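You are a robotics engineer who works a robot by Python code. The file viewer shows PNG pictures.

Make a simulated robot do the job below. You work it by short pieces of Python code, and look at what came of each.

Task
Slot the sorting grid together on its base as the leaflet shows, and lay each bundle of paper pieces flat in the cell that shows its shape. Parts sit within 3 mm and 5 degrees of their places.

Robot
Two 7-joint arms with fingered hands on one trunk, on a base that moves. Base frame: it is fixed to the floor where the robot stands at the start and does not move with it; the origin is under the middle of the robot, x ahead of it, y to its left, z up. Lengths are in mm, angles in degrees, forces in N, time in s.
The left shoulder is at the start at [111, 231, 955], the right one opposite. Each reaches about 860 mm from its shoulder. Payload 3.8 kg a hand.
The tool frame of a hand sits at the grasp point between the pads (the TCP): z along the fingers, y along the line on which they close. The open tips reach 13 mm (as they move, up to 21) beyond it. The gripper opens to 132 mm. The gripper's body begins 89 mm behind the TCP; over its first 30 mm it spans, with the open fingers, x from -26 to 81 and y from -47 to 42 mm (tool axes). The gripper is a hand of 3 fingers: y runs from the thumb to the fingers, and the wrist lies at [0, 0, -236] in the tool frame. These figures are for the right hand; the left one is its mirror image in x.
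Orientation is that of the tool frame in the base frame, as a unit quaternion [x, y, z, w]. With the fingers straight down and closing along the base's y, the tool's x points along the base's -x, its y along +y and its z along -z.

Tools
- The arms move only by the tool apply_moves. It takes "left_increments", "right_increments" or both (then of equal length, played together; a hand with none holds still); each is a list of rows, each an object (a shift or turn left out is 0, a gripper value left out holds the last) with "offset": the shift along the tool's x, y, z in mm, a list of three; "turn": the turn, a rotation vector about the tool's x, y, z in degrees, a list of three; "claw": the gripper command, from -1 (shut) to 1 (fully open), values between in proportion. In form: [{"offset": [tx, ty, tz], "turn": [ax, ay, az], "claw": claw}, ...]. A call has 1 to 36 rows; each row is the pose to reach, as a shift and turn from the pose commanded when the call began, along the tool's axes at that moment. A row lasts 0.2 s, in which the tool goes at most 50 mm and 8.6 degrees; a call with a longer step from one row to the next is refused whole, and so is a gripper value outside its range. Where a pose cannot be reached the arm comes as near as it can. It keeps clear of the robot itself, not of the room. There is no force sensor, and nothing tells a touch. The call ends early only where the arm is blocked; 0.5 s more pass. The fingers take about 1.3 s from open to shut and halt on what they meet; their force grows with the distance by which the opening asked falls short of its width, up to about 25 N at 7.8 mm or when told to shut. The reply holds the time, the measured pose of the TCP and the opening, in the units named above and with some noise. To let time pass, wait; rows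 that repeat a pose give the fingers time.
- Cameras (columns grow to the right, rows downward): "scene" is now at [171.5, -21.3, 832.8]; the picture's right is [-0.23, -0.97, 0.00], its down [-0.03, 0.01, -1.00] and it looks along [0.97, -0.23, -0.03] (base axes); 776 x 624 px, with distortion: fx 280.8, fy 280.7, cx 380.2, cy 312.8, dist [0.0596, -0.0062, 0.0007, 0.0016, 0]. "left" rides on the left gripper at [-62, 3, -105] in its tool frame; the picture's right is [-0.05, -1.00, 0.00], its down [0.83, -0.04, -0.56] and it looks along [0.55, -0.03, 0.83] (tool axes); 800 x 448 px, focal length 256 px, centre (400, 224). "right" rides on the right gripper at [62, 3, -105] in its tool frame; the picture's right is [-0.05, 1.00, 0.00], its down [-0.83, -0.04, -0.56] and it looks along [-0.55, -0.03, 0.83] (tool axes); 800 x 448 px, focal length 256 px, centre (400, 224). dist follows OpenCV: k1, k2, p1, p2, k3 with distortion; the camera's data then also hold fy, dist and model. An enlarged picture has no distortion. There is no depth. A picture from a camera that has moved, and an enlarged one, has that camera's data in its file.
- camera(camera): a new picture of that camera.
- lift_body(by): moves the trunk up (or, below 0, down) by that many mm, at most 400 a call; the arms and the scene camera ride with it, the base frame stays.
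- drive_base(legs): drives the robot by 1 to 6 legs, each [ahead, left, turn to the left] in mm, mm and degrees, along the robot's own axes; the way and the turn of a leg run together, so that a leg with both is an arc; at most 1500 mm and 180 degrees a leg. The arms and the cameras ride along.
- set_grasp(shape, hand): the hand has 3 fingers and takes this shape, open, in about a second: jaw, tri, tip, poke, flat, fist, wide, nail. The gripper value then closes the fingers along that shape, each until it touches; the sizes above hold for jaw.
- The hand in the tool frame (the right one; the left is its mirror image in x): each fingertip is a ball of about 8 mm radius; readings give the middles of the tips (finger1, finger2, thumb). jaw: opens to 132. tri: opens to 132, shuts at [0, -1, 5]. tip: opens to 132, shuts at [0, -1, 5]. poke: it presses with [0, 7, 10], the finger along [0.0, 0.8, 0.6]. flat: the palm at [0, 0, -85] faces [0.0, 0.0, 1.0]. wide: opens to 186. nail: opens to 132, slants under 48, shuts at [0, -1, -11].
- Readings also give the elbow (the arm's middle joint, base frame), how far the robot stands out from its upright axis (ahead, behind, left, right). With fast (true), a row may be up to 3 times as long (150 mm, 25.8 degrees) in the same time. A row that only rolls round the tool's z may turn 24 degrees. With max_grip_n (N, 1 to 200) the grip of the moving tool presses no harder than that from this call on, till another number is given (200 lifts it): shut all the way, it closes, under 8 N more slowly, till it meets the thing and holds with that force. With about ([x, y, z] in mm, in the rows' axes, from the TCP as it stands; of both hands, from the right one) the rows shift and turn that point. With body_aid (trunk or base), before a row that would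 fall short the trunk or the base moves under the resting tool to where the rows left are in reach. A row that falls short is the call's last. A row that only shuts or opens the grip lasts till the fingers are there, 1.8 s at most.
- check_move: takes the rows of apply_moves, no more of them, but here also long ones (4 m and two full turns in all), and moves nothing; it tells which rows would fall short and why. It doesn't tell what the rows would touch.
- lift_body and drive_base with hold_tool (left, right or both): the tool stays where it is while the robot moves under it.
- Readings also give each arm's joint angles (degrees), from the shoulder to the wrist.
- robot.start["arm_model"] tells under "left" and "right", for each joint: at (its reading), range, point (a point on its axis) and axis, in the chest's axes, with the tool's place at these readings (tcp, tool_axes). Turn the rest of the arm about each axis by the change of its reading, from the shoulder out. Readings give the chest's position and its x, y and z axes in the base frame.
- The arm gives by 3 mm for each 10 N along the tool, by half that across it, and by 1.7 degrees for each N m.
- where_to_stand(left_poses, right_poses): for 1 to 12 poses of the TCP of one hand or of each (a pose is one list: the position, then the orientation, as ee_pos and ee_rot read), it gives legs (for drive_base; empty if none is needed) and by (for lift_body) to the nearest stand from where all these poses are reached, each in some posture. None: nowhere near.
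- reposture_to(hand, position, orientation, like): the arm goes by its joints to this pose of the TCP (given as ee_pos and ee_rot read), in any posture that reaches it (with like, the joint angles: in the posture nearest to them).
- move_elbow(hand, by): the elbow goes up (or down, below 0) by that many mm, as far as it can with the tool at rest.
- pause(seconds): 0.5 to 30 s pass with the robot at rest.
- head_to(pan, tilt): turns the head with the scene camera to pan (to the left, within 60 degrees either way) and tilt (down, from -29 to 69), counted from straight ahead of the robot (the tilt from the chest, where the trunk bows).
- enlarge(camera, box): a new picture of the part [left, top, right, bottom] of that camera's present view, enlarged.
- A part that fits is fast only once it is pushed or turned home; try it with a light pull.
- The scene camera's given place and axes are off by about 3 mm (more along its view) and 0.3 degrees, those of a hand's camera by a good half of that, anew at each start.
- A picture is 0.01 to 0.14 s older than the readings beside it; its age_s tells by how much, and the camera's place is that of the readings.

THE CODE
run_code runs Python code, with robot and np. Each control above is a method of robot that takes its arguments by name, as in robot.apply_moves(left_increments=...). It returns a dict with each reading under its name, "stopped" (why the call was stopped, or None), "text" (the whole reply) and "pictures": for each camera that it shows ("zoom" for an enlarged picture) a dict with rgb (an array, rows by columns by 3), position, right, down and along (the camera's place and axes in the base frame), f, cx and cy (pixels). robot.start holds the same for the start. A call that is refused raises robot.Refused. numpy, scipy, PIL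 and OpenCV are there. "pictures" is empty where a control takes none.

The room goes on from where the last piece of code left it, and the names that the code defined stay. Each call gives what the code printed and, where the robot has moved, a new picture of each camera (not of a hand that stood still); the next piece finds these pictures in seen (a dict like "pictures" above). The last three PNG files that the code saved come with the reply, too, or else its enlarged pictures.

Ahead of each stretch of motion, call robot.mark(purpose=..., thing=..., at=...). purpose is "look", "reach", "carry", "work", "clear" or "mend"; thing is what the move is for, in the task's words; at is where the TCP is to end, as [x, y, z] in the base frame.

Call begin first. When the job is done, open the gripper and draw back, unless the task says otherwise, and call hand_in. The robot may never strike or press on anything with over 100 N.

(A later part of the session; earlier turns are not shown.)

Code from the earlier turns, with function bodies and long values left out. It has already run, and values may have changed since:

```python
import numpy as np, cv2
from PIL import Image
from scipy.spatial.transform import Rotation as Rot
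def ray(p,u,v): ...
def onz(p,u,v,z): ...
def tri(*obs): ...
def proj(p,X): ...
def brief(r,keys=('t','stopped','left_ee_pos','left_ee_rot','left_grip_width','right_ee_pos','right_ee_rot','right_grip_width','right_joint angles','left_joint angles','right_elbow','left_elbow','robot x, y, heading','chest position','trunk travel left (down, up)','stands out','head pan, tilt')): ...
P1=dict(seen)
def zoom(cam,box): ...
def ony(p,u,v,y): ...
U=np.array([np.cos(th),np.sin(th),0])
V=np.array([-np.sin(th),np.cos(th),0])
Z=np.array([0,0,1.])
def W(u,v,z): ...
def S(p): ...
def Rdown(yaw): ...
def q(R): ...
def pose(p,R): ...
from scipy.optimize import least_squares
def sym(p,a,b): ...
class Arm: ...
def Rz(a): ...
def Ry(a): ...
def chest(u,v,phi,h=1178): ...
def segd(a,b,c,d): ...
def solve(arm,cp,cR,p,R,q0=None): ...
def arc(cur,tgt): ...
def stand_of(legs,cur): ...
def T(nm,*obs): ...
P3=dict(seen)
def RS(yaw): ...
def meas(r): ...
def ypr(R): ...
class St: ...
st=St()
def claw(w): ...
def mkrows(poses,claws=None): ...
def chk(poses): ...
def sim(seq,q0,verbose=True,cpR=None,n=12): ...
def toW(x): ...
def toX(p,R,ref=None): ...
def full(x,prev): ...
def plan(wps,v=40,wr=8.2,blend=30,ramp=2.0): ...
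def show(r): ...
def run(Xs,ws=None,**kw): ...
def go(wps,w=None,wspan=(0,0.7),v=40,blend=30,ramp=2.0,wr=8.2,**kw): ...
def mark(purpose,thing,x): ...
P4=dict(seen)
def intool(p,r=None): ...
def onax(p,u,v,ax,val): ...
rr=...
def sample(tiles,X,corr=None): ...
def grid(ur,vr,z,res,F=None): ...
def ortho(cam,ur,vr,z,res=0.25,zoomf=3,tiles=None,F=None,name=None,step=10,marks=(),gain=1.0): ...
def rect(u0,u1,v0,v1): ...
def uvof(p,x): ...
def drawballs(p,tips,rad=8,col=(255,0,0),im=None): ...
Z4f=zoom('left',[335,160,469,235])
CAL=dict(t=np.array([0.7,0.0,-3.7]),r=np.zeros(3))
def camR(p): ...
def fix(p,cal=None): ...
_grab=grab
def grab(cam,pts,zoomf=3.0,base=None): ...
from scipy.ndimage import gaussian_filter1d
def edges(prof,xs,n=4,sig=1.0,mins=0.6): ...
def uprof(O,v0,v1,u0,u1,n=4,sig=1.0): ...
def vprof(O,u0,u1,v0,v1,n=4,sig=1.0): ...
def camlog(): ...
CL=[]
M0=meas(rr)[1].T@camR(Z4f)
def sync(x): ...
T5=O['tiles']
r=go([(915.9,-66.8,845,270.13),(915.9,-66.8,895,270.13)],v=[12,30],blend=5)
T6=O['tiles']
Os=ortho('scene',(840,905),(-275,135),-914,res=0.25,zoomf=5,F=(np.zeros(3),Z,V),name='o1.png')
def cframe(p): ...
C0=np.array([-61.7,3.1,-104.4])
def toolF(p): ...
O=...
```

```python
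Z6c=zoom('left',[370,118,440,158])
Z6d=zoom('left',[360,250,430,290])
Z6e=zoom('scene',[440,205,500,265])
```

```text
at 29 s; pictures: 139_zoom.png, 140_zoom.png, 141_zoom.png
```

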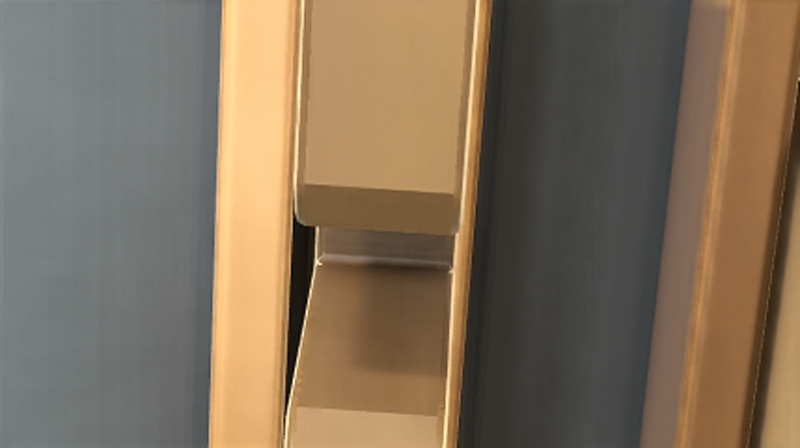

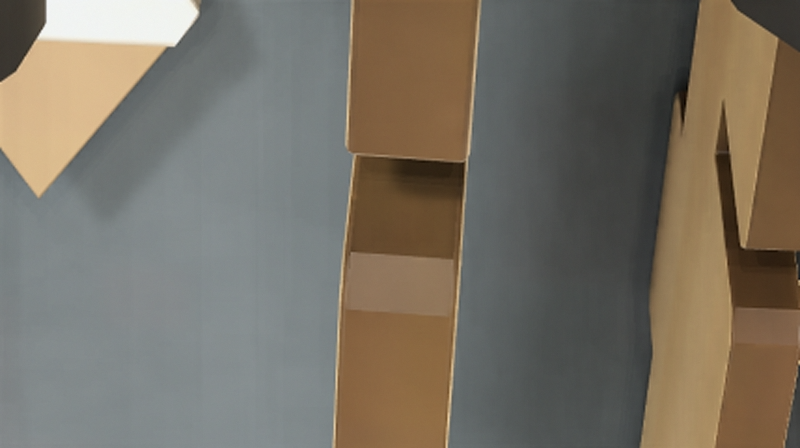

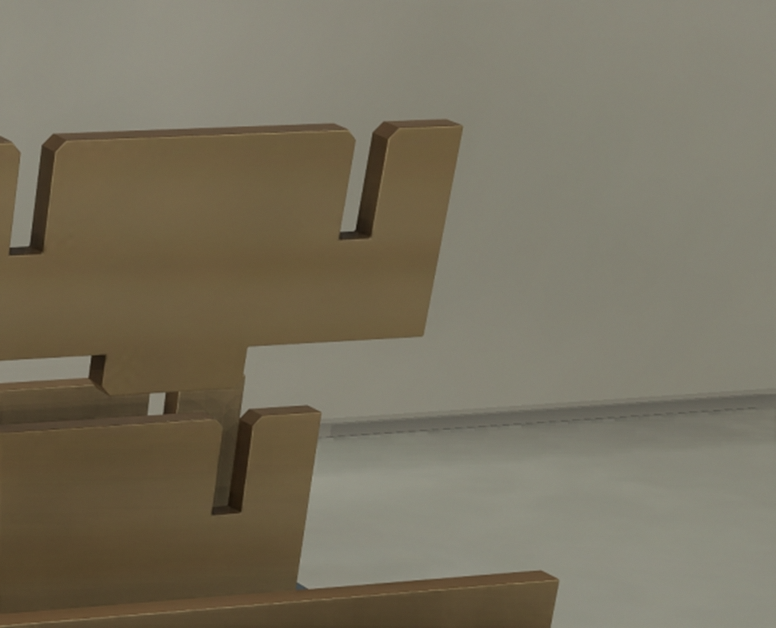

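```python
def tc(p):
    """the left camera in tool axes (fixed mount), with this picture's lens data"""
    p=p.get('raw',p);o=dict(p);o['position']=C0+M0@CAL['t'];M=M0@Rot.from_rotvec(np.radians(CAL['r'])).as_matrix();o['right'],o['down'],o['along']=M.T;o['raw']=p;return o
def wc(p,x=None):
    """the left camera in the room, from the commanded pose"""
    o=tc(p);tp,tR=toW(st.x if x is None else x);o['position']=tp+tR@o['position']
    for k in('right','down','along'):o[k]=tR@o[k]
    return o
c=tc(Z6c);print(c['position'])
print('floor',onax(c,319,261,2,16.7),onax(c,452,269,2,16.7),'cham',onax(c,292,407,2,-1.8),onax(c,445,416,2,-1.8))
TF=(np.zeros(3),np.array([0,-1.,0]),np.array([-1.,0,0]))
ims=[]
for T_,top in((T5,-2.0),([T6[0],Z6c],-3.3)):
    tt=[tc(t) for t in T_]
    O=ortho('left',(-6,6),(22,46),-(top+20),res=0.05,tiles=tt,F=TF,step=2);ims.append(O['im'])
    print('floor',[uprof(O,a,a+0.6,-4.5,4.5,4,sig=2) for a in (31,32)])
    O=ortho('left',(-6,6),(22,46),-top,res=0.05,tiles=tt,F=TF,step=2);ims.append(O['im'])
    print('top',[uprof(O,a,a+2,-4.5,4.5,4,sig=2) for a in (24,40)])
Image.fromarray(np.vstack([np.hstack(ims[:2]),np.hstack(ims[2:])])).save('o1.png')
```

```text
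[ -63.79    2.5  -107.48]
floor [-28.61   1.85  16.7 ] [-28.57  -3.86  16.7 ] cham [-28.4    2.71  -1.8 ] [-28.35  -3.04  -1.8 ]
floor [[(-3.24, 19.5), (-3.0, 38.3), (-2.71, 37.9), (-2.45, 18.4)], [(-3.21, 17.3), (-2.97, 37.4), (-2.69, 50.3), (-2.45, 23.6)]]
top [[(-3.19, 13.9), (-2.98, 32.7), (-2.73, 51.3), (3.38, 36.9)], [(-2.9, 35.3), (-2.65, 52.8), (-2.42, 19.2), (3.49, 34.5)]]
floor [[(-3.31, 15.3), (-2.86, 20.6), (4.02, 28.3), (4.27, 16.1)], [(-3.11, 21.0), (-2.89, 24.2), (4.03, 24.1), (4.26, 19.2)]]
top [[(-3.12, 10.5), (-2.68, 13.2), (2.78, 10.8), (3.28, 18.9)], [(-2.81, 21.4), (2.98, 21.0), (3.23, 20.5), (3.51, 21.4)]]
at 29 s; pictures: o1.png
```

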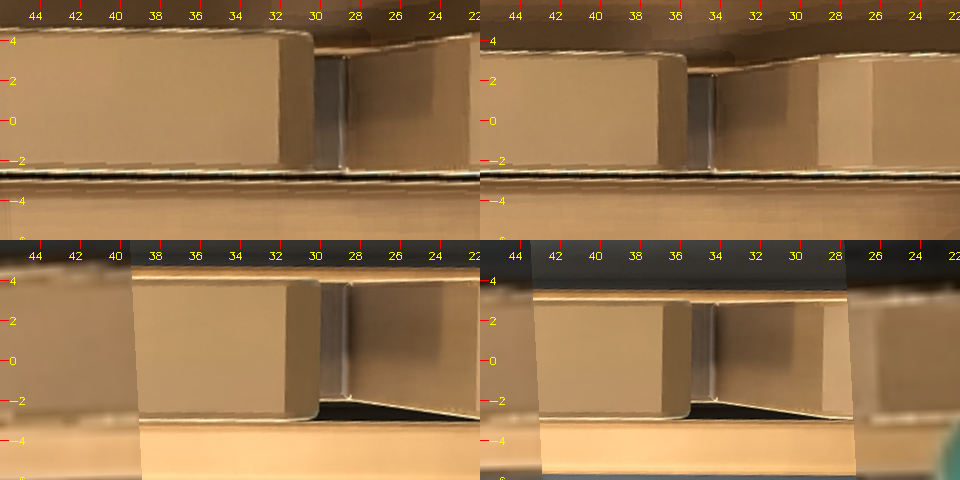

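```python
pl_=fix(P4['left'])
print('wall',[S(onz(pl_,*uv,779)) for uv in ((716,5),(650,125),(578,255))])
o,d=ray(P1['scene'],74,178);print('socket',S(o+d*(1075-o@U)/(d@U)))
print('plug',S(tri((P1['scene'],74,178),(P3['left'],76,412))[0]))
q_=np.radians(st.r['left_joint angles'])
sim([(950,200,895,272),(983,510,880,274.4),(983,510,845,274.4)],q_)
Xs=plan([(983,510,880,274.4,-2.6,0)],v=42,ramp=3)
print(len(Xs),chk([toW(x) for x in Xs]))
```

```text
wall [array([1115.58,   33.77,  779.  ]), array([1116.79,  -40.62,  779.  ]), array([1118.46, -177.52,  779.  ])]
socket [1075.    970.76 1055.45]
plug [1093.78  979.36 1040.38]
(950, 200, 895, 272) 0.0 0.0 [ 115.  123. -115.   99.  -78.   72.   58.] [ 766.83  421.01 1215.34] 149
(983, 510, 880, 274.4) 0.0 0.0 [ 117.  143. -125.   68.  -73.   75.    9.] [ 692.06  506.29 1185.49] 123
(983, 510, 845, 274.4) 0.0 0.0 [ 122.  143. -133.   66.  -74.   71.    9.] [ 697.73  503.81 1170.92] 106
17 every row is in reach
left fingertips at the last pose, as now bent (base frame): [[1061.0, 309.0, 874.0], [1058.0, 285.0, 874.0], [1077.0, 295.0, 875.0]]
at 29 s; pictures: scene
```

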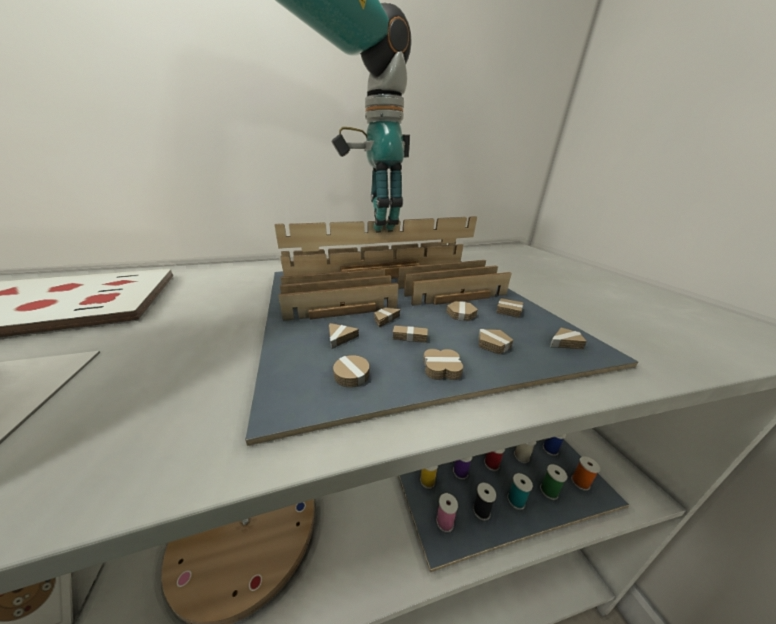

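```python
mark('carry','long strip',(983,510,845))
r=go([(960,300,893,273,-1.7,0)],v=42,ramp=2.5)
if r['stopped'] is None and r['left_elbow'][2]>1195:
    r=go([(983,510,882,274.4,-2.6,0)],v=36,ramp=2.5)
camlog();
```

```text
t 31.7 stop None | meas [959.32 300.68 891.4  272.89  -1.55  -0.12] | err [-0.68  0.68 -1.6  -0.11  0.15 -0.12] | w 2.1 | q [ 112.  132. -117.   94.  -76.   73.   44.] elb [ 732.  464. 1211.] clr 156 chest z 1134
t 33.9 stop None | meas [983.74 509.2  881.4  274.52  -2.36  -0.09] | err [ 0.74 -0.8  -0.6   0.12  0.24 -0.09] | w 2.1 | q [ 110.  137. -130.   64.  -61.   72.    5.] elb [ 708.  488. 1211.] clr 145 chest z 1132
cam [981.1  571.18 985.3 ] in tool [ -62.17    2.03 -103.81] in cmd [ -61.15    1.88 -103.32] rot vs cmd [ 0.18  0.09 -0.12]
at 34 s; pictures: scene, left
```

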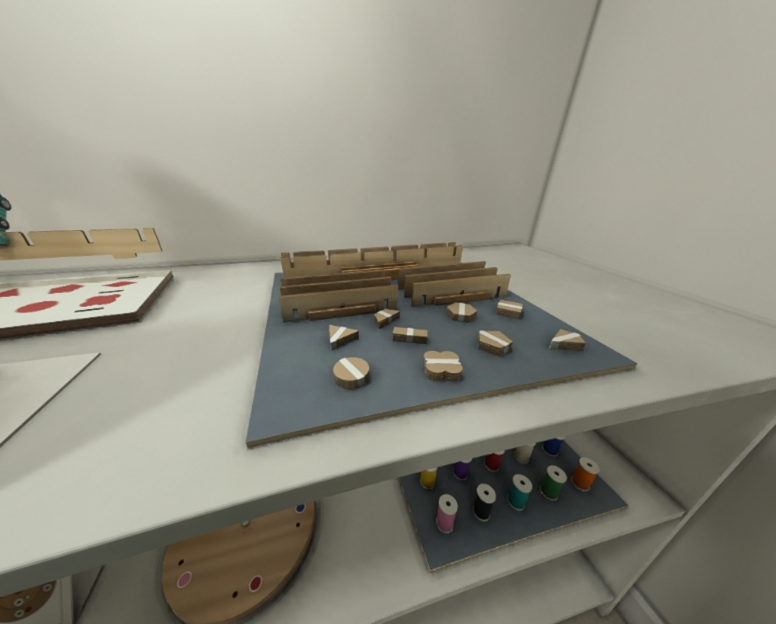

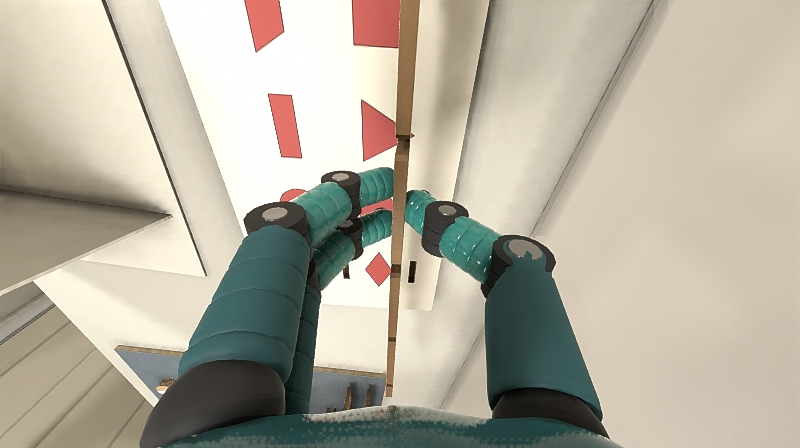

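```python
def grabW(ur,vr,z,zoomf=4,F=None,x=None):
    X,_,_=grid(ur,vr,z,2.0,F)
    base=robot.camera(camera='left')['pictures']['left']
    T_=_grab('left',X.reshape(-1,3),zoomf,base=wc(base,x))
    return [wc(t,x) for t in T_]
T7=grabW((820,1050),(310,610),806,zoomf=4);X7=st.x.copy()
O=ortho('left',(820,1050),(310,610),806,res=0.25,tiles=T7,name='o1.png')
print(len(T7))
Z7s=zoom('scene',[0,215,180,340]);Image.fromarray(Z7s['rgb']).save('a.png')
```

```text
13
at 34 s; pictures: o1.png, a.png
```

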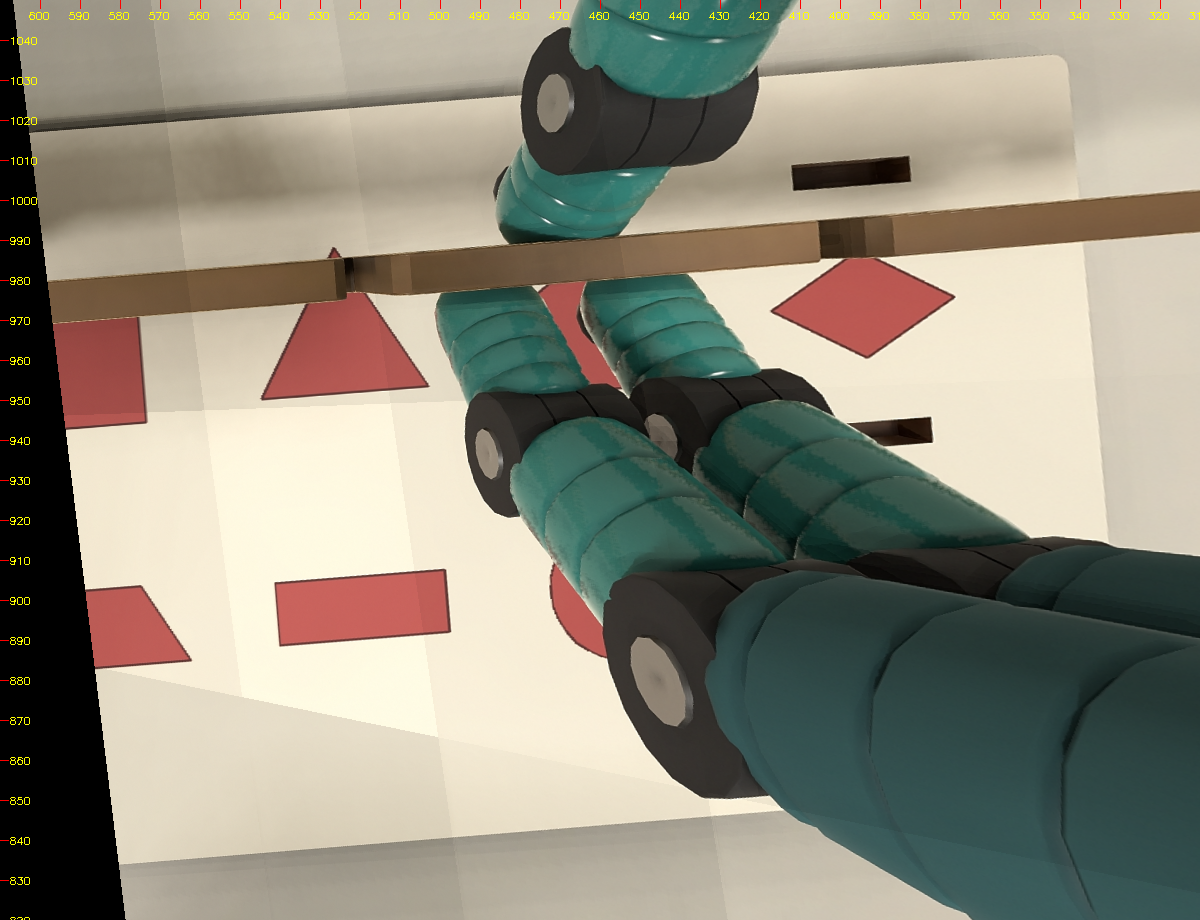

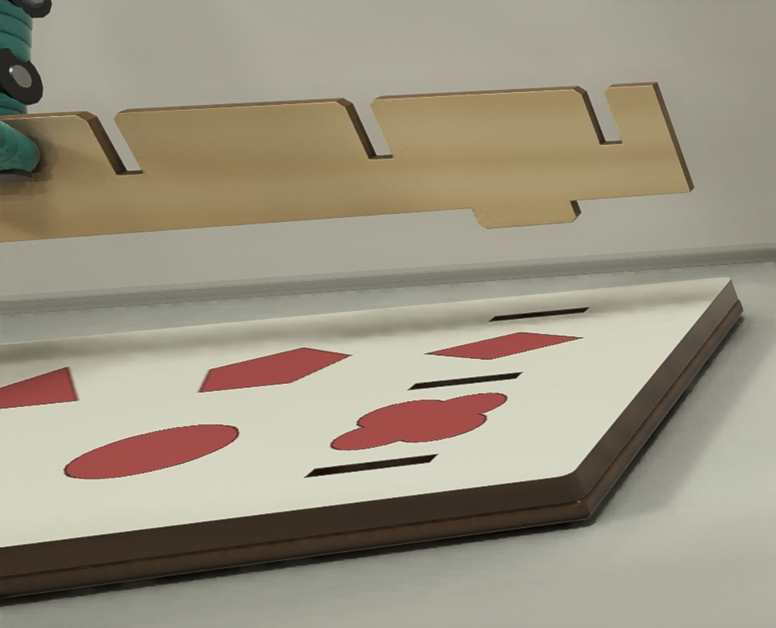

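```python
B=dict(u=928.,v=518.,yaw=4.4,z=797.5)
def BF(B=B):
    a=np.radians(B['yaw']);return (W(B['u'],B['v'],0),np.cos(a)*U+np.sin(a)*V,-np.sin(a)*U+np.cos(a)*V)
def fromB(a,b):
    o,A,Bv=BF();return S(o+a*A+b*Bv)[:2]
def toB(p):
    o,A,Bv=BF();return np.array([(p-o)@A,(p-o)@Bv,p[2]])
O=ortho('left',(-110,110),(-205,90),B['z'],res=0.2,tiles=T7,F=BF(),name='o1.png')
print('back edge',[(b,uprof(O,b-4,b+4,90,104,2)) for b in (70,30,0,-120,-150,-175)])
print('front edge',[(b,uprof(O,b-4,b+4,-104,-90,1)) for b in (50,20,-20,-60,-90)])
print('slot B',[(b,uprof(O,b-3,b+3,60,76,2)) for b in (-128,-136,-144)],vprof(O,66.5,69.5,-160,-110,2))
print('slot M',[(b,uprof(O,b-2,b+2,-8,8,2)) for b in (-144,)],vprof(O,-1.5,1.5,-160,-145,2))
print('rect',uprof(O,-10,10,-48,-20,4),vprof(O,-38,-30,-30,30,4))
print('right edge',[(a,vprof(O,a-4,a+4,-204,-185,2)) for a in (80,30,-15)])
print('cam',toB(T7[0]['position']))
```

```text
back edge [(70, [(96.95, 68.8), (99.94, 13.0)]), (30, [(96.94, 62.9), (99.27, 12.4)]), (0, [(96.9, 68.7), (99.46, 12.3)]), (-120, [(96.84, 64.3), (100.22, 7.6)]), (-150, [(96.83, 55.2), (98.21, 6.5)]), (-175, [(96.77, 32.3), (100.69, 3.5)])]
front edge [(50, [(-95.63, 41.1)]), (20, [(-95.49, 41.2)]), (-20, [(-95.29, 43.5)]), (-60, [(-95.12, 42.3)]), (-90, [(-90.73, 86.2)])]
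slot B [(-128, [(66.48, 78.8), (73.24, 65.3)]), (-136, [(66.51, 78.5), (73.22, 68.8)]), (-144, [(66.52, 80.2), (73.23, 73.8)])] [(-150.05, 63.2), (-119.19, 79.0)]
slot M [(-144, [(-2.0, 122.4), (4.74, 122.2)])] [(-151.31, 5.1), (-150.56, 107.8)]
rect [(-42.0, 104.9), (-41.35, 36.8), (-25.78, 36.4), (-25.14, 105.5)] [(-21.05, 101.2), (-20.29, 32.6), (23.49, 22.7), (24.05, 92.2)]
right edge [(80, [(-194.11, 1.6), (-193.38, 4.5)]), (30, [(-194.63, 2.9), (-193.8, 19.0)]), (-15, [(-195.03, 2.8), (-194.19, 20.5)])]
cam [ 56.6   51.59 989.48]
at 34 s; pictures: o1.png
```

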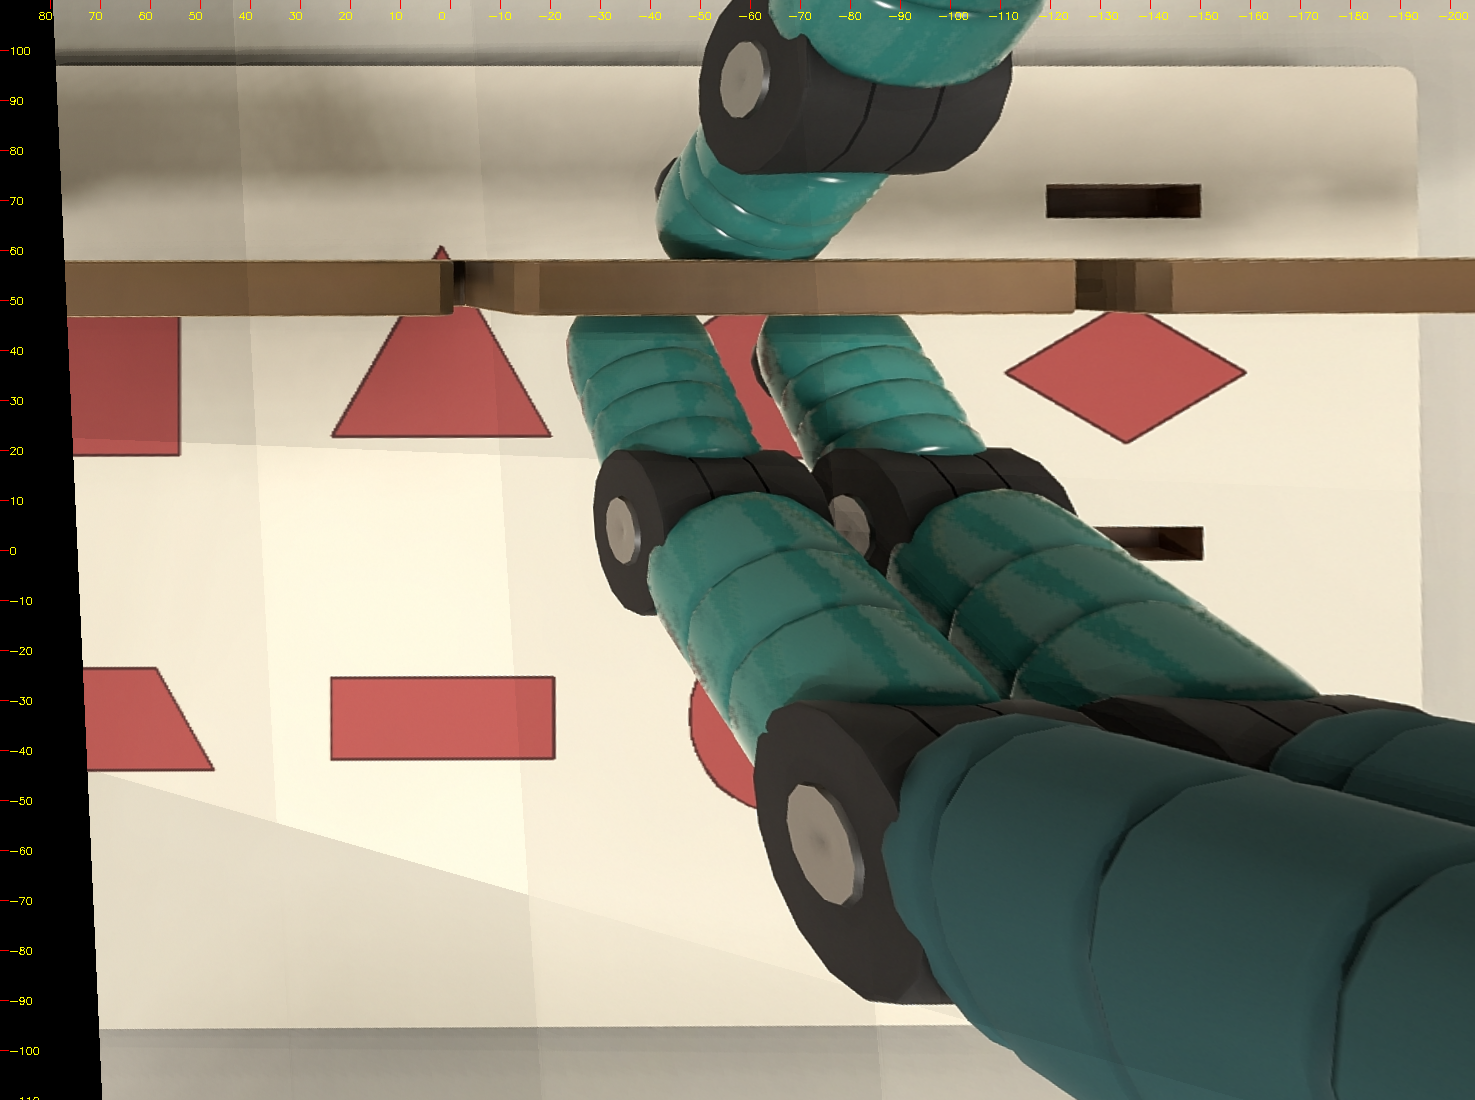

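```python
from scipy.ndimage import map_coordinates
def best_sample(tiles,X):
    """X: (n,m,3) profiles; each profile from one tile, the sharpest that holds it whole"""
    out=np.full(X.shape,np.nan,np.float32);done=np.zeros(len(X),bool)
    for t in sorted(tiles,key=lambda t:-t['f']):
        if t['f']<300 and len(tiles)>1:continue
        uv=proj(t,X.reshape(-1,3)).reshape(*X.shape[:2],2)-0.5;H,Wd=t['rgb'].shape[:2]
        ok=((uv[...,0]>=1)&(uv[...,0]<=Wd-2)&(uv[...,1]>=1)&(uv[...,1]<=H-2)&((X-t['position'])@t['along']>0)).all(1)&~done
        if not ok.any():continue
        f=t['rgb'].astype(np.float32)
        for ch in range(3):out[ok,:,ch]=map_coordinates(f[...,ch],[uv[ok,:,1],uv[ok,:,0]],order=1)
        done|=ok
    return out,done
def profiles(tiles,P,Nn,Tt,half,ds=0.05,along=0.5):
    s=np.arange(-half,half+1e-6,ds);ks=np.linspace(-along,along,5)
    X=P[:,None,None,:]+ks[None,:,None,None]*Tt[:,None,None,:]+s[None,None,:,None]*Nn[:,None,None,:]
    I,ok=best_sample(tiles,X.reshape(len(P),-1,3));return I.reshape(len(P),len(ks),len(s),3).mean(1),ok,s
def iswhite(c):return (c.min(-1)>95)&(c[...,2]>0.70*c[...,0])&(c[...,0]>=c[...,1]-6)
def isred(c):return (c[...,0]>1.5*c[...,1])&(c[...,0]>80)&(c[...,2]>0.72*c[...,1])
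def isdark(c):return (c.max(-1)<115)&(c[...,0]>=c[...,1])
DIM=dict(wa=96.,wb=195.,sa=3.35,sb=15.45,ra=8.4,rb=22.55,tR=25.3,da=14.1,db=24.2,sq=16.,za0=-45.,za1=-24.5,zb0=22.5,zb1=11.)
def polys(D):
    S_={'rect':rect(-34-D['ra'],-34+D['ra'],-D['rb'],D['rb']),
     'tri':[(34-D['tR']/2,-D['tR']*.866),(34-D['tR']/2,D['tR']*.866),(34+D['tR'],0)],
     'diamond':[(34-D['da'],-136),(34,-136+D['db']),(34+D['da'],-136),(34,-136-D['db'])],
     'square':rect(34-D['sq'],34+D['sq'],68-D['sq'],68+D['sq']),
     'trap':[(D['za0'],68-D['zb0']),(D['za0'],68+D['zb0']),(D['za1'],68+D['zb1']),(D['za1'],68-D['zb1'])]}
    S_.update(EXTRA);return S_
EXTRA={}
def segs(D):
    L=[]
    def add(poly,kind,nm):
        poly=np.array(poly,float);c=poly.mean(0)
        for i in range(len(poly)):
            a,b=poly[i],poly[(i+1)%len(poly)];t=(b-a)/np.linalg.norm(b-a);n=np.array([t[1],-t[0]])
            if n@(a-c)<0:n=-n
            L.append((a,b,n,kind,nm))
    add(rect(-D['wa'],D['wa'],-D['wb'],D['wb']),'edge','edge')
    for k in(-68,0,68):
        for b in(-136,136):add(rect(k-D['sa'],k+D['sa'],b-D['sb'],b+D['sb']),'slot','slot')
    for nm,p in polys(D).items():add(p,'shape',nm)
    return L
def basepose(B=B):
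    o,A,Bv=BF(B);return o+B['z']*Z,np.stack([A,Bv,Z],1)
def fitbase(tiles,x=None,free=(),halfs=(3.0,1.2),init=None,draw=None,kinds=('edge','slot','shape'),quiet=False):
    tt=[tc(t) for t in tiles];cam=tt[0]['position'];tp,tR=toW(st.x if x is None else x)
    if init is None:
        bp,bR=basepose();t0=tR.T@(bp-tp);R0=tR.T@bR
    else:t0,R0=init
    D=dict(DIM)
    for half in halfs:
        L=segs(D);P=[];Nn=[];Tt=[];idx=[]
        for i,(a,b,n,kind,nm) in enumerate(L):
            if kind not in kinds:continue
            l=np.linalg.norm(b-a);m=6 if kind=='edge' else 1.5
            if l<2*m:ss=[l/2]
            else:ss=np.arange(m,l-m+.01,3 if kind=='edge' else 1.2)
            for s in ss:P.append(np.r_[a+(b-a)*s/l,0]);Nn.append(np.r_[n,0]);Tt.append(np.r_[(b-a)/l,0]);idx.append(i)
        P=t0+np.array(P)@R0.T;Nn=np.array(Nn)@R0.T;Tt=np.array(Tt)@R0.T;idx=np.array(idx)
        I,ok,s=profiles(tt,P,Nn,Tt,half+1.8);rays=[];ii=[]
        for j in np.where(ok)[0]:
            kind=L[idx[j]][3];g=gaussian_filter1d(I[j].mean(-1),2.5,order=1)*(-1 if kind=='edge' else 1)
            g2=np.where(np.abs(s)<=half,g,-9);k=int(g2.argmax())
            if abs(s[k])>half-0.06 or g[k]<(0.6 if kind=='edge' else 2.0):continue
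            ci,co=I[j][max(k-32,0):k-20].mean(0),I[j][k+12:k+30].mean(0)
            if kind=='edge':good=iswhite(ci) and co[2]>0.72*co[0] and co[0]>=co[1]-6
            elif kind=='slot':good=iswhite(co) and isdark(ci)
            else:good=iswhite(co) and isred(ci)
            if not good:continue
            d=0.5*(g[k-1]-g[k+1])/(g[k-1]-2*g[k]+g[k+1]);rays.append(P[j]+Nn[j]*(s[k]+d*0.05)-cam);ii.append(idx[j])
        rays=np.array(rays);ii=np.array(ii)
        def res(z_,pts=False):
            R=R0@Rot.from_rotvec(np.radians(z_[3:6])).as_matrix();t=t0+R0@z_[:3];D2=dict(D);D2.update(zip(free,z_[6:]))
            L2=segs(D2) if free else L
            o=R.T@(cam-t);d=rays@R;X=(o+d*(-o[2]/d[:,2:3]))[:,:2]
            if pts:return X,t,R,D2
            A=np.array([l[0] for l in L2])[ii];N_=np.array([l[2] for l in L2])[ii]
            return np.r_[((X-A)*N_).sum(1),z_[3:5]*0.05]
        so=least_squares(res,np.r_[np.zeros(6),[D[k] for k in free]],loss='soft_l1' if half>2 else 'cauchy',f_scale=0.3 if half>2 else 0.1)
        X,t0,R0,D=res(so.x,True)
    e=so.fun[:-2];bp=tp+tR@t0;bR=tR@R0
    yaw=np.degrees(np.arctan2(bR[:,0]@V,bR[:,0]@U))
    if not quiet:print('base fit n',len(e),'mad',round(float(np.median(np.abs(e))),3),'| centre',S(bp),'yaw %.3f'%yaw,'tilt',np.degrees(np.arcsin(bR[2,:2])),{k:round(float(D[k]),2) for k in free},{nm:int(sum(L[i][4]==nm for i in ii)) for nm in sorted({L[i][4] for i in ii})})
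    return dict(t=t0,R=R0,D=D,X=X,e=e,ii=ii,L=L,bp=bp,bR=bR,yaw=yaw)
B.update(u=929.1,v=519.5)
fb=fitbase(T7,free=tuple(DIM))
for i in sorted(set(fb['ii'])):print(fb['L'][i][4],fb['L'][i][2].round(1),(fb['ii']==i).sum(),round(float(np.median(fb['e'][fb['ii']==i])),2),end=' | ')
```

```text
base fit n 583 mad 0.037 | centre [929.54 520.5  799.97] yaw 4.421 tilt [-0.32  0.33] {'wa': 94.78, 'wb': 194.67, 'sa': 3.37, 'sb': 15.24, 'ra': 8.29, 'rb': 22.1, 'tR': 25.63, 'da': 14.39, 'db': 24.57, 'sq': 16.49, 'za0': -44.32, 'za1': -23.75, 'zb0': 23.42, 'zb1': 11.69} {'diamond': 79, 'edge': 157, 'rect': 94, 'slot': 85, 'square': 37, 'trap': 48, 'tri': 83}
edge [-1.  0.] 57 -0.02 | edge [1. 0.] 68 0.01 | edge [-0. -1.] 32 0.0 | slot [-1.  0.] 9 -0.1 | slot [1. 0.] 16 0.05 | slot [-0. -1.] 4 0.02 | slot [-1.  0.] 24 -0.01 | slot [-0.  1.] 4 0.41 | slot [1. 0.] 24 0.01 | slot [-0. -1.] 4 -0.08 | rect [-1.  0.] 35 0.04 | rect [-0.  1.] 12 -0.03 | rect [1. 0.] 35 -0.05 | rect [-0. -1.] 12 0.36 | tri [-1.  0.] 35 -0.02 | tri [0.5 0.9] 23 0.06 | tri [ 0.5 -0.9] 25 -0.02 | diamond [-0.9  0.5] 22 0.05 | diamond [0.9 0.5] 18 -0.05 | diamond [ 0.9 -0.5] 17 -0.06 | diamond [-0.9 -0.5] 22 0.04 | square [-1.  0.] 16 -0.1 | square [-0. -1.] 21 0.05 | trap [-1.  0.] 20 -0.0 | trap [1. 0.] 10 -0.0 | trap [ 0.5 -0.9] 18 0.0 |
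at 34 s; pictures: none, as the robot has not moved
```

```python
DIM.update({k:float(v) for k,v in fb['D'].items()})
def striptiles(xs=(-66,-34,0,34,68,102,136,186)):
    base=robot.camera(camera='left')['pictures']['left'];c=tc(base);T_=[base]
    for box in ([340,0,474,75],[336,70,470,145],[335,115,469,190],[330,235,464,310],[325,305,459,380],[322,345,456,420]):T_.append(zoom('left',box))
    return T_
TS7=striptiles()
tt=[tc(t) for t in TS7]
O=ortho('left',(-8,8),(-200,80),3.3,res=0.15,tiles=tt,F=TF,name='o1.png')
for v_ in (72,60,45,-22,-50,-70,-90,-120,-140,-160,-182):print(v_,uprof(O,v_-3,v_+3,-4.2,4.2,2,sig=1.5))
print(vprof(O,-1.5,1.5,-200,76,16))
O=ortho('left',(-6,6),(22,46),-16.7,res=0.04,tiles=tt,F=TF,step=2,name='a.png')
print([uprof(O,a,a+0.4,-3.5,5,2,sig=2.5) for a in (28.4,29,29.5)])
Image.fromarray(TS7[3]['rgb']).save('b.png')
```

```text
72 [(-2.92, 15.7), (2.93, 42.8)]
60 [(-3.08, 45.8), (2.93, 38.3)]
45 [(-3.05, 48.8), (2.99, 38.8)]
-22 [(-2.87, 51.2), (3.18, 42.3)]
-50 [(-2.82, 59.9), (3.22, 45.5)]
-70 [(-2.75, 57.1), (3.22, 54.3)]
-90 [(-2.66, 51.6), (3.24, 47.7)]
-120 [(-2.61, 49.0), (3.32, 44.5)]
-140 [(-2.53, 45.9), (3.33, 44.2)]
-160 [(-2.31, 16.4), (3.33, 34.2)]
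-182 [(-2.37, 24.9), (3.38, 35.7)]
[(-190.94, 37.8), (-171.34, 25.9), (-167.46, 27.5), (-105.29, 26.4), (-100.04, 35.2), (-42.58, 17.8), (-38.57, 16.6), (-34.23, 4.0), (-32.05, 50.2), (12.78, 4.6), (26.14, 10.4), (28.91, 9.6), (33.58, 6.3), (34.64, 9.1), (35.44, 10.8), (36.89, 20.9)]
[[(-1.69, 19.8), (4.11, 28.6)], [(-1.78, 21.1), (4.07, 35.5)], [(-1.79, 21.2), (4.07, 32.5)]]
at 34 s; pictures: o1.png, a.png, b.png
```

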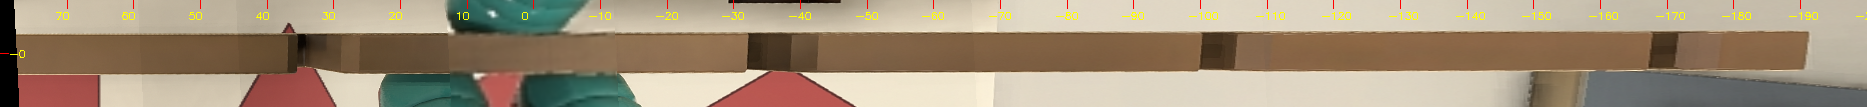

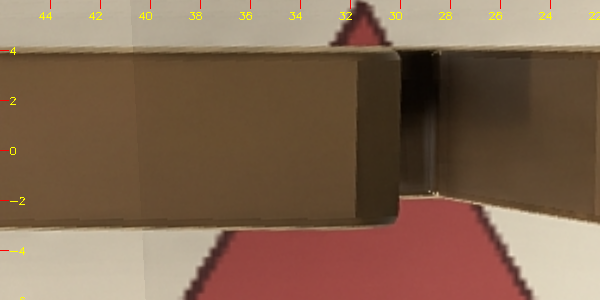

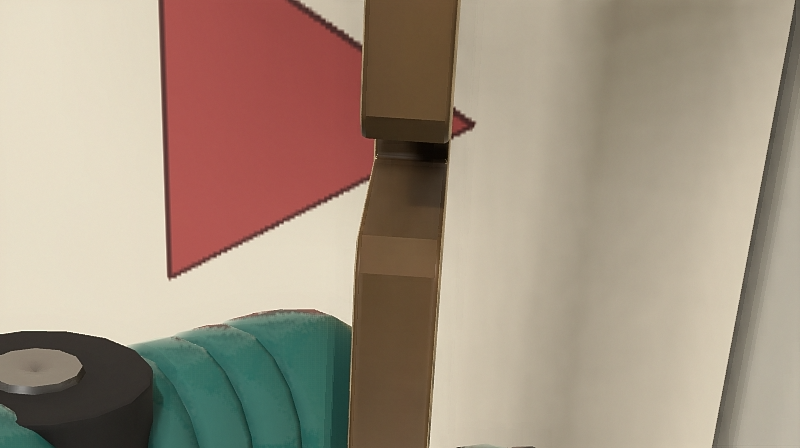

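```python
TH=5.9
def linefit(tt,lines,t0,R0,halfs=(1.5,0.6),prior=(0.02,0.02,0.02,0.02,0.02,0.02),sig=2.0):
    """lines: (P, T, N, polarity, tag) samples in the part's frame; N is the search direction"""
    cam=tt[0]['position'];Pm=np.array([l[0] for l in lines],float);Tm=np.array([l[1] for l in lines],float);Nm=np.array([l[2] for l in lines],float)
    for half in halfs:
        P=t0+Pm@R0.T;Tt=Tm@R0.T;Nn=Nm@R0.T
        I,ok,s=profiles(tt,P,Nn,Tt,half+0.5,ds=0.04,along=0.4);J=[];rays=[]
        for j in np.where(ok)[0]:
            pol=lines[j][3];G=gaussian_filter1d(I[j],sig,axis=0,order=1)
            g=np.sqrt((G**2).sum(-1)/3) if pol==0 else pol*G.mean(-1)
            k=int(np.where(np.abs(s)<=half,g,-9).argmax())
            if abs(s[k])>half-0.05 or g[k]<0.35:continue
            d=0.5*(g[k-1]-g[k+1])/(g[k-1]-2*g[k]+g[k+1]);rays.append(P[j]+Nn[j]*(s[k]+d*0.04)-cam);J.append(j)
        rays=np.array(rays);J=np.array(J)
        def res(z_,out=False):
            R=R0@Rot.from_rotvec(np.radians(z_[3:6])).as_matrix();t=t0+R0@z_[:3]
            if out:return t,R
            n=np.cross(rays@R,Tm[J]);n/=np.linalg.norm(n,axis=1)[:,None];n*=np.sign((n*Nm[J]).sum(1))[:,None]
            return np.r_[((R.T@(cam-t)-Pm[J])*n).sum(1),z_*np.array(prior)]
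        so=least_squares(res,np.zeros(6),loss='cauchy',f_scale=0.25 if half>1 else 0.07);t0,R0=res(so.x,True)
    e=so.fun[:-6];tags=np.array([lines[j][4] for j in J])
    return t0,R0,{tg:(int((tags==tg).sum()),round(float(np.median(e[tags==tg])),2),round(float(np.std(e[tags==tg])),2)) for tg in dict.fromkeys(tags)}
ex,ey,ez=np.eye(3)
def longlines():
    L=[]
    for a,b in((-74,-42),(18,27),(42,95),(110,163),(178,188)):
        for X in np.arange(a,b,3.):L.append(((X,TH/2,0),ex,ey,0,'top+'))
    for X in np.r_[np.arange(-74,-42,6.),np.arange(42,95,6.),np.arange(110,163,6.)]:L.append(((X,-TH/2,0),ex,-ey,0,'top-'))
    for d in np.arange(4,19.1,0.75):L.append(((-30.6,TH/2,d),ez,ey,0,'wall'))
    for y in(-1.5,0,1.5):
        for X,tg in((-39.3,'n1'),(-28.7,'f1'),(28.7,'n2'),(39.3,'f2'),(96.7,'n3'),(164.7,'n4'),(189.7,'end')):L.append(((X,y,0),ey,ex,0,tg))
    return L
def pr(t,R):return 't %s  pitch %.2f yaw %.3f lean %.2f'%(t,np.degrees(R[2,0]),np.degrees(R[1,0]),np.degrees(R[1,2]))
HS=(np.array([1.9,0,-5.0]),Rot.from_rotvec(np.radians([3.2,-0.48,-0.13])).as_matrix())
def fitlong(T_=None):
    global HS
    T_=T_ or striptiles();t,R,info=linefit([tc(t) for t in T_],longlines(),*HS);HS=(t,R);print('strip',pr(t,R),{str(k):v for k,v in info.items()});return t,R
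ts,Rs=fitlong(TS7)
def rel(fb,ts,Rs,pts):
    return np.array([fb['R'].T@(ts+Rs@np.array(p,float)-fb['t']) for p in pts])
TABS=[(-136,0,48),(136,0,48),(0,0,0),(0,0,48)]
print(rel(fb,ts,Rs,TABS))
def aim(fb,ts,Rs,pos,Rb,x=None):
    """commanded pose that puts the part's origin at pos with axes Rb (base board axes)"""
    tp,tR=toW(st.x if x is None else x);bp=tp+tR@fb['t'];bR=tR@fb['R']
    R=bR@Rb@Rs.T;return toX(bp+bR@np.array(pos,float)-R@ts,R,st.x[3])
RL=np.array([[0,-1.,0],[-1,0,0],[0,0,-1]])
print(aim(fb,ts,Rs,(68,0,48+5),RL))
```

```text
strip t [ 1.82 -0.05 -5.12]  pitch 0.49 yaw -0.144 lean -3.33 {'top+': (54, -0.01, 0.05), 'top-': (24, -0.07, 0.07), 'wall': (21, 0.01, 0.03), 'n1': (3, 0.01, 0.0), 'f1': (3, -0.01, 0.0), 'n2': (3, 0.07, 0.0), 'f2': (3, -0.03, 0.01), 'n3': (3, 0.0, 0.0), 'n4': (3, 0.01, 0.02), 'end': (3, -0.37, 0.0)}
[[  52.92  120.22   39.93]
 [  53.41 -151.78   39.14]
 [  52.29  -15.92   87.53]
 [  53.16  -15.78   39.54]]
[997.14 527.24 847.48 274.31  -3.65   0.17]
at 34 s; pictures: none, as the robot has not moved
```

```python
def basetiles(zoomf=4):
    base=robot.camera(camera='left')['pictures']['left']
    X,_,_=grid((-100,100),(-200,200),B['z'],4.0,BF());X=X.reshape(-1,3)
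    c=wc(base);uv=proj(c,X)
    # leave out what the fingers hide
    im=base['rgb'].astype(int);ok=((X-c['position'])@c['along']>1)&(uv[:,0]>=0)&(uv[:,0]<799)&(uv[:,1]>=0)&(uv[:,1]<447)
    X=X[ok];px=im[uv[ok,1].astype(int),uv[ok,0].astype(int)];X=X[px[:,0]>px[:,1]-4]
    return [t.get('raw',t) for t in _grab('left',X,zoomf,base=c)]
def useB(fb):
    s=S(fb['bp']);B.update(u=s[0],v=s[1],z=s[2],yaw=fb['yaw'])
useB(fb)
g=aim(fb,ts,Rs,(68,0,48+4),RL)
r=go([np.r_[g[:2],g[2]+8,g[3:]],g],v=[20,10],blend=6)
T8=basetiles();fb=fitbase(T8);ts,Rs=fitlong();print(rel(fb,ts,Rs,TABS));print(aim(fb,ts,Rs,(68,0,52),RL)-st.x)
Z8s=zoom('scene',[40,240,180,320]);Image.fromarray(Z8s['rgb']).save('a.png')
```

```text
t 35.3 stop None | meas [998.36 526.17 845.1  274.44  -3.56   0.23] | err [ 1.22 -1.07 -1.38  0.13  0.09  0.06] | w 2.1 | q [ 129.  135. -146.   49.  -63.   74.   -1.] elb [ 734.  471. 1169.] clr 114 chest z 1132
base fit n 570 mad 0.042 | centre [928.85 520.37 800.1 ] yaw 4.229 tilt [-0.14  0.3 ] {} {'diamond': 88, 'edge': 169, 'rect': 94, 'slot': 34, 'square': 75, 'trap': 64, 'tri': 46}
strip t [ 1.83 -0.04 -5.04]  pitch 0.47 yaw -0.139 lean -3.35 {'top+': (54, -0.01, 0.02), 'top-': (24, -0.12, 0.07), 'wall': (21, -0.0, 0.01), 'n1': (3, -0.01, 0.0), 'f1': (3, -0.02, 0.0), 'n2': (3, 0.09, 0.0), 'f2': (3, -0.02, 0.0), 'n3': (3, 0.01, 0.0), 'n4': (3, 0.01, 0.0), 'end': (3, -0.37, 0.01)}
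[[  68.26  136.28    3.6 ]
 [  69.17 -135.72    3.58]
 [  68.84    0.28   51.59]
 [  68.72    0.28    3.59]]
[-0.8  -0.34  0.41 -0.19  0.15  0.  ]
at 35 s; pictures: scene, left, a.png
```

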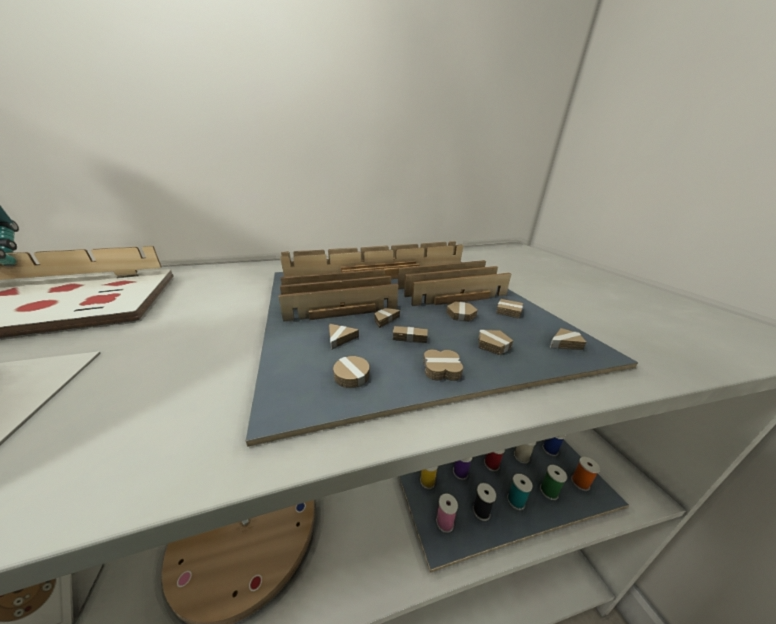

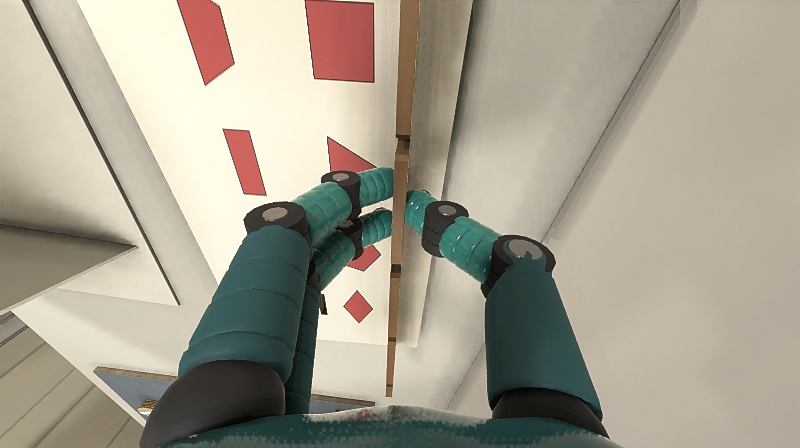

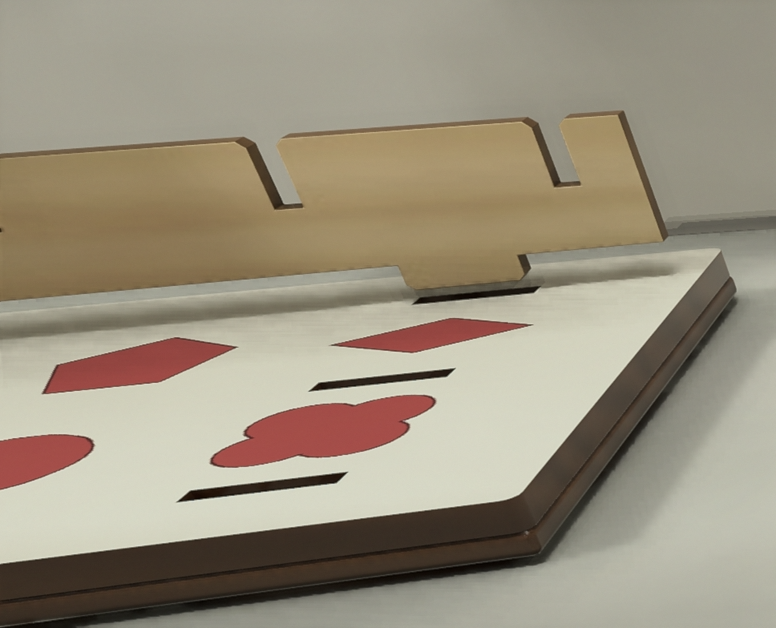

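```python
useB(fb)
g=aim(fb,ts,Rs,(68,0,48+1.6),RL)
r=go([g],v=5,ramp=1)
T9=basetiles();fb=fitbase(T9);ts,Rs=fitlong();print(rel(fb,ts,Rs,TABS));print(aim(fb,ts,Rs,(68,0,49.6),RL)-st.x)
Z9s=zoom('scene',[95,255,165,300]);Image.fromarray(Z9s['rgb']).save('a.png')
```

```text
t 36.1 stop None | meas [998.21 527.37 841.7  273.95  -3.57   0.09] | err [ 1.88  0.45 -2.79 -0.17 -0.07 -0.09] | w 2.1 | q [ 129.  135. -146.   50.  -64.   74.   -2.] elb [ 732.  471. 1169.] clr 113 chest z 1132
base fit n 574 mad 0.045 | centre [929.08 519.36 800.28] yaw 4.578 tilt [-0.03  0.23] {} {'diamond': 88, 'edge': 168, 'rect': 94, 'slot': 42, 'square': 75, 'trap': 65, 'tri': 42}
strip t [ 1.83 -0.05 -5.04]  pitch 0.48 yaw -0.144 lean -3.32 {'top+': (54, -0.01, 0.02), 'top-': (24, -0.12, 0.1), 'wall': (21, -0.0, 0.01), 'n1': (3, -0.0, 0.0), 'f1': (3, -0.02, 0.0), 'n2': (3, 0.09, 0.0), 'f2': (3, -0.02, 0.0), 'n3': (3, -0.0, 0.0), 'n4': (3, 0.02, 0.0), 'end': (3, -0.42, 0.01)}
[[  68.64  136.61    1.46]
 [  67.03 -135.39    1.08]
 [  67.95    0.54   49.27]
 [  67.83    0.61    1.27]]
[ 0.09 -0.55  0.33  0.34  0.15  0.08]
at 36 s; pictures: scene, a.png
```

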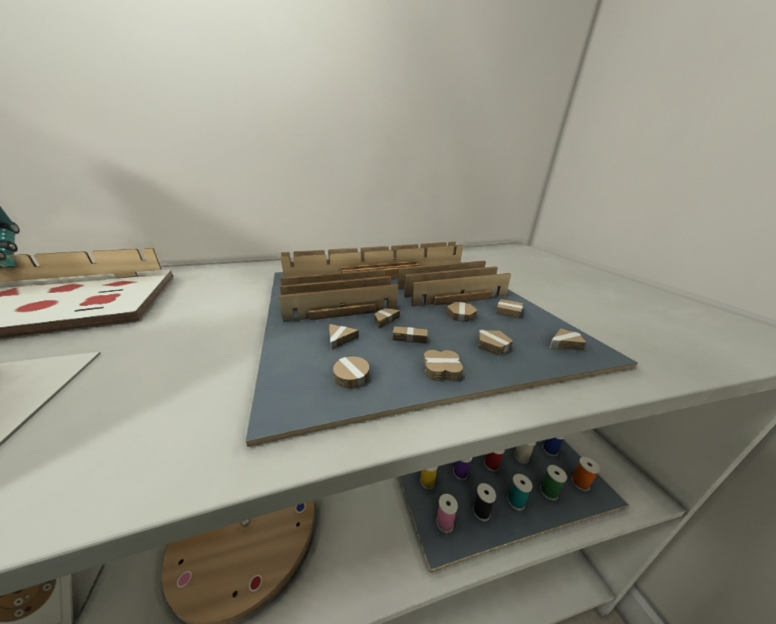

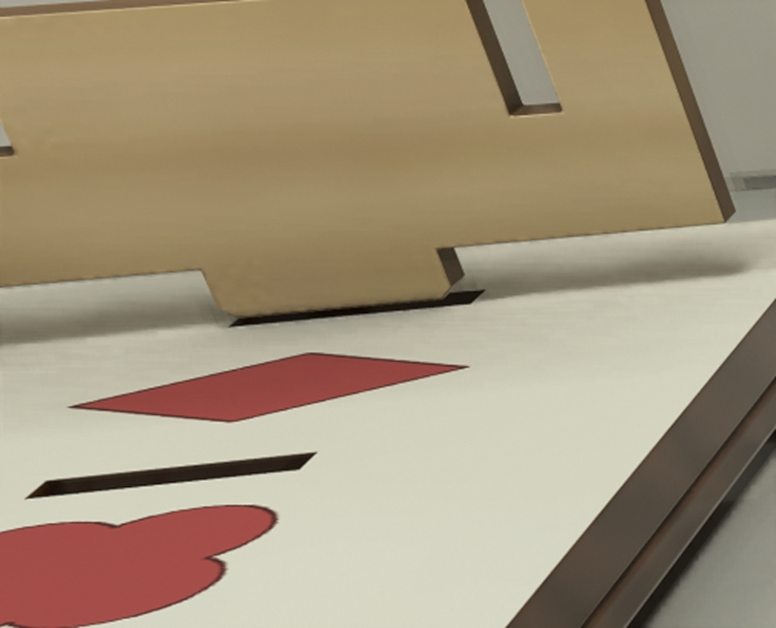

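```python
d=aim(fb,ts,Rs,(68,0,49.3),RL)-st.x;d[3]=0.15;d[4:]=0
r=go([st.x+d],v=5,ramp=1)
T9=basetiles();fb=fitbase(T9);print(rel(fb,ts,Rs,TABS));print(aim(fb,ts,Rs,(68,0,49.3),RL)-st.x)
```

```text
t 36.6 stop None | meas [998.65 526.24 843.3  273.95  -3.57   0.09] | err [ 2.23 -0.14 -1.22 -0.32 -0.07 -0.09] | w 2.1 | q [ 129.  135. -146.   50.  -63.   74.   -2.] elb [ 732.  471. 1169.] clr 113 chest z 1132
base fit n 575 mad 0.046 | centre [928.75 518.78 799.75] yaw 4.715 tilt [-0.05  0.23] {} {'diamond': 88, 'edge': 170, 'rect': 94, 'slot': 40, 'square': 75, 'trap': 65, 'tri': 43}
[[  69.03  136.45    2.05]
 [  67.49 -135.55    1.66]
 [  68.36    0.38   49.86]
 [  68.26    0.45    1.86]]
[-0.33 -0.41 -0.56  0.33  0.12  0.08]
at 37 s; pictures: scene, 226_zoom.png, 227_zoom.png, 228_zoom.png
```

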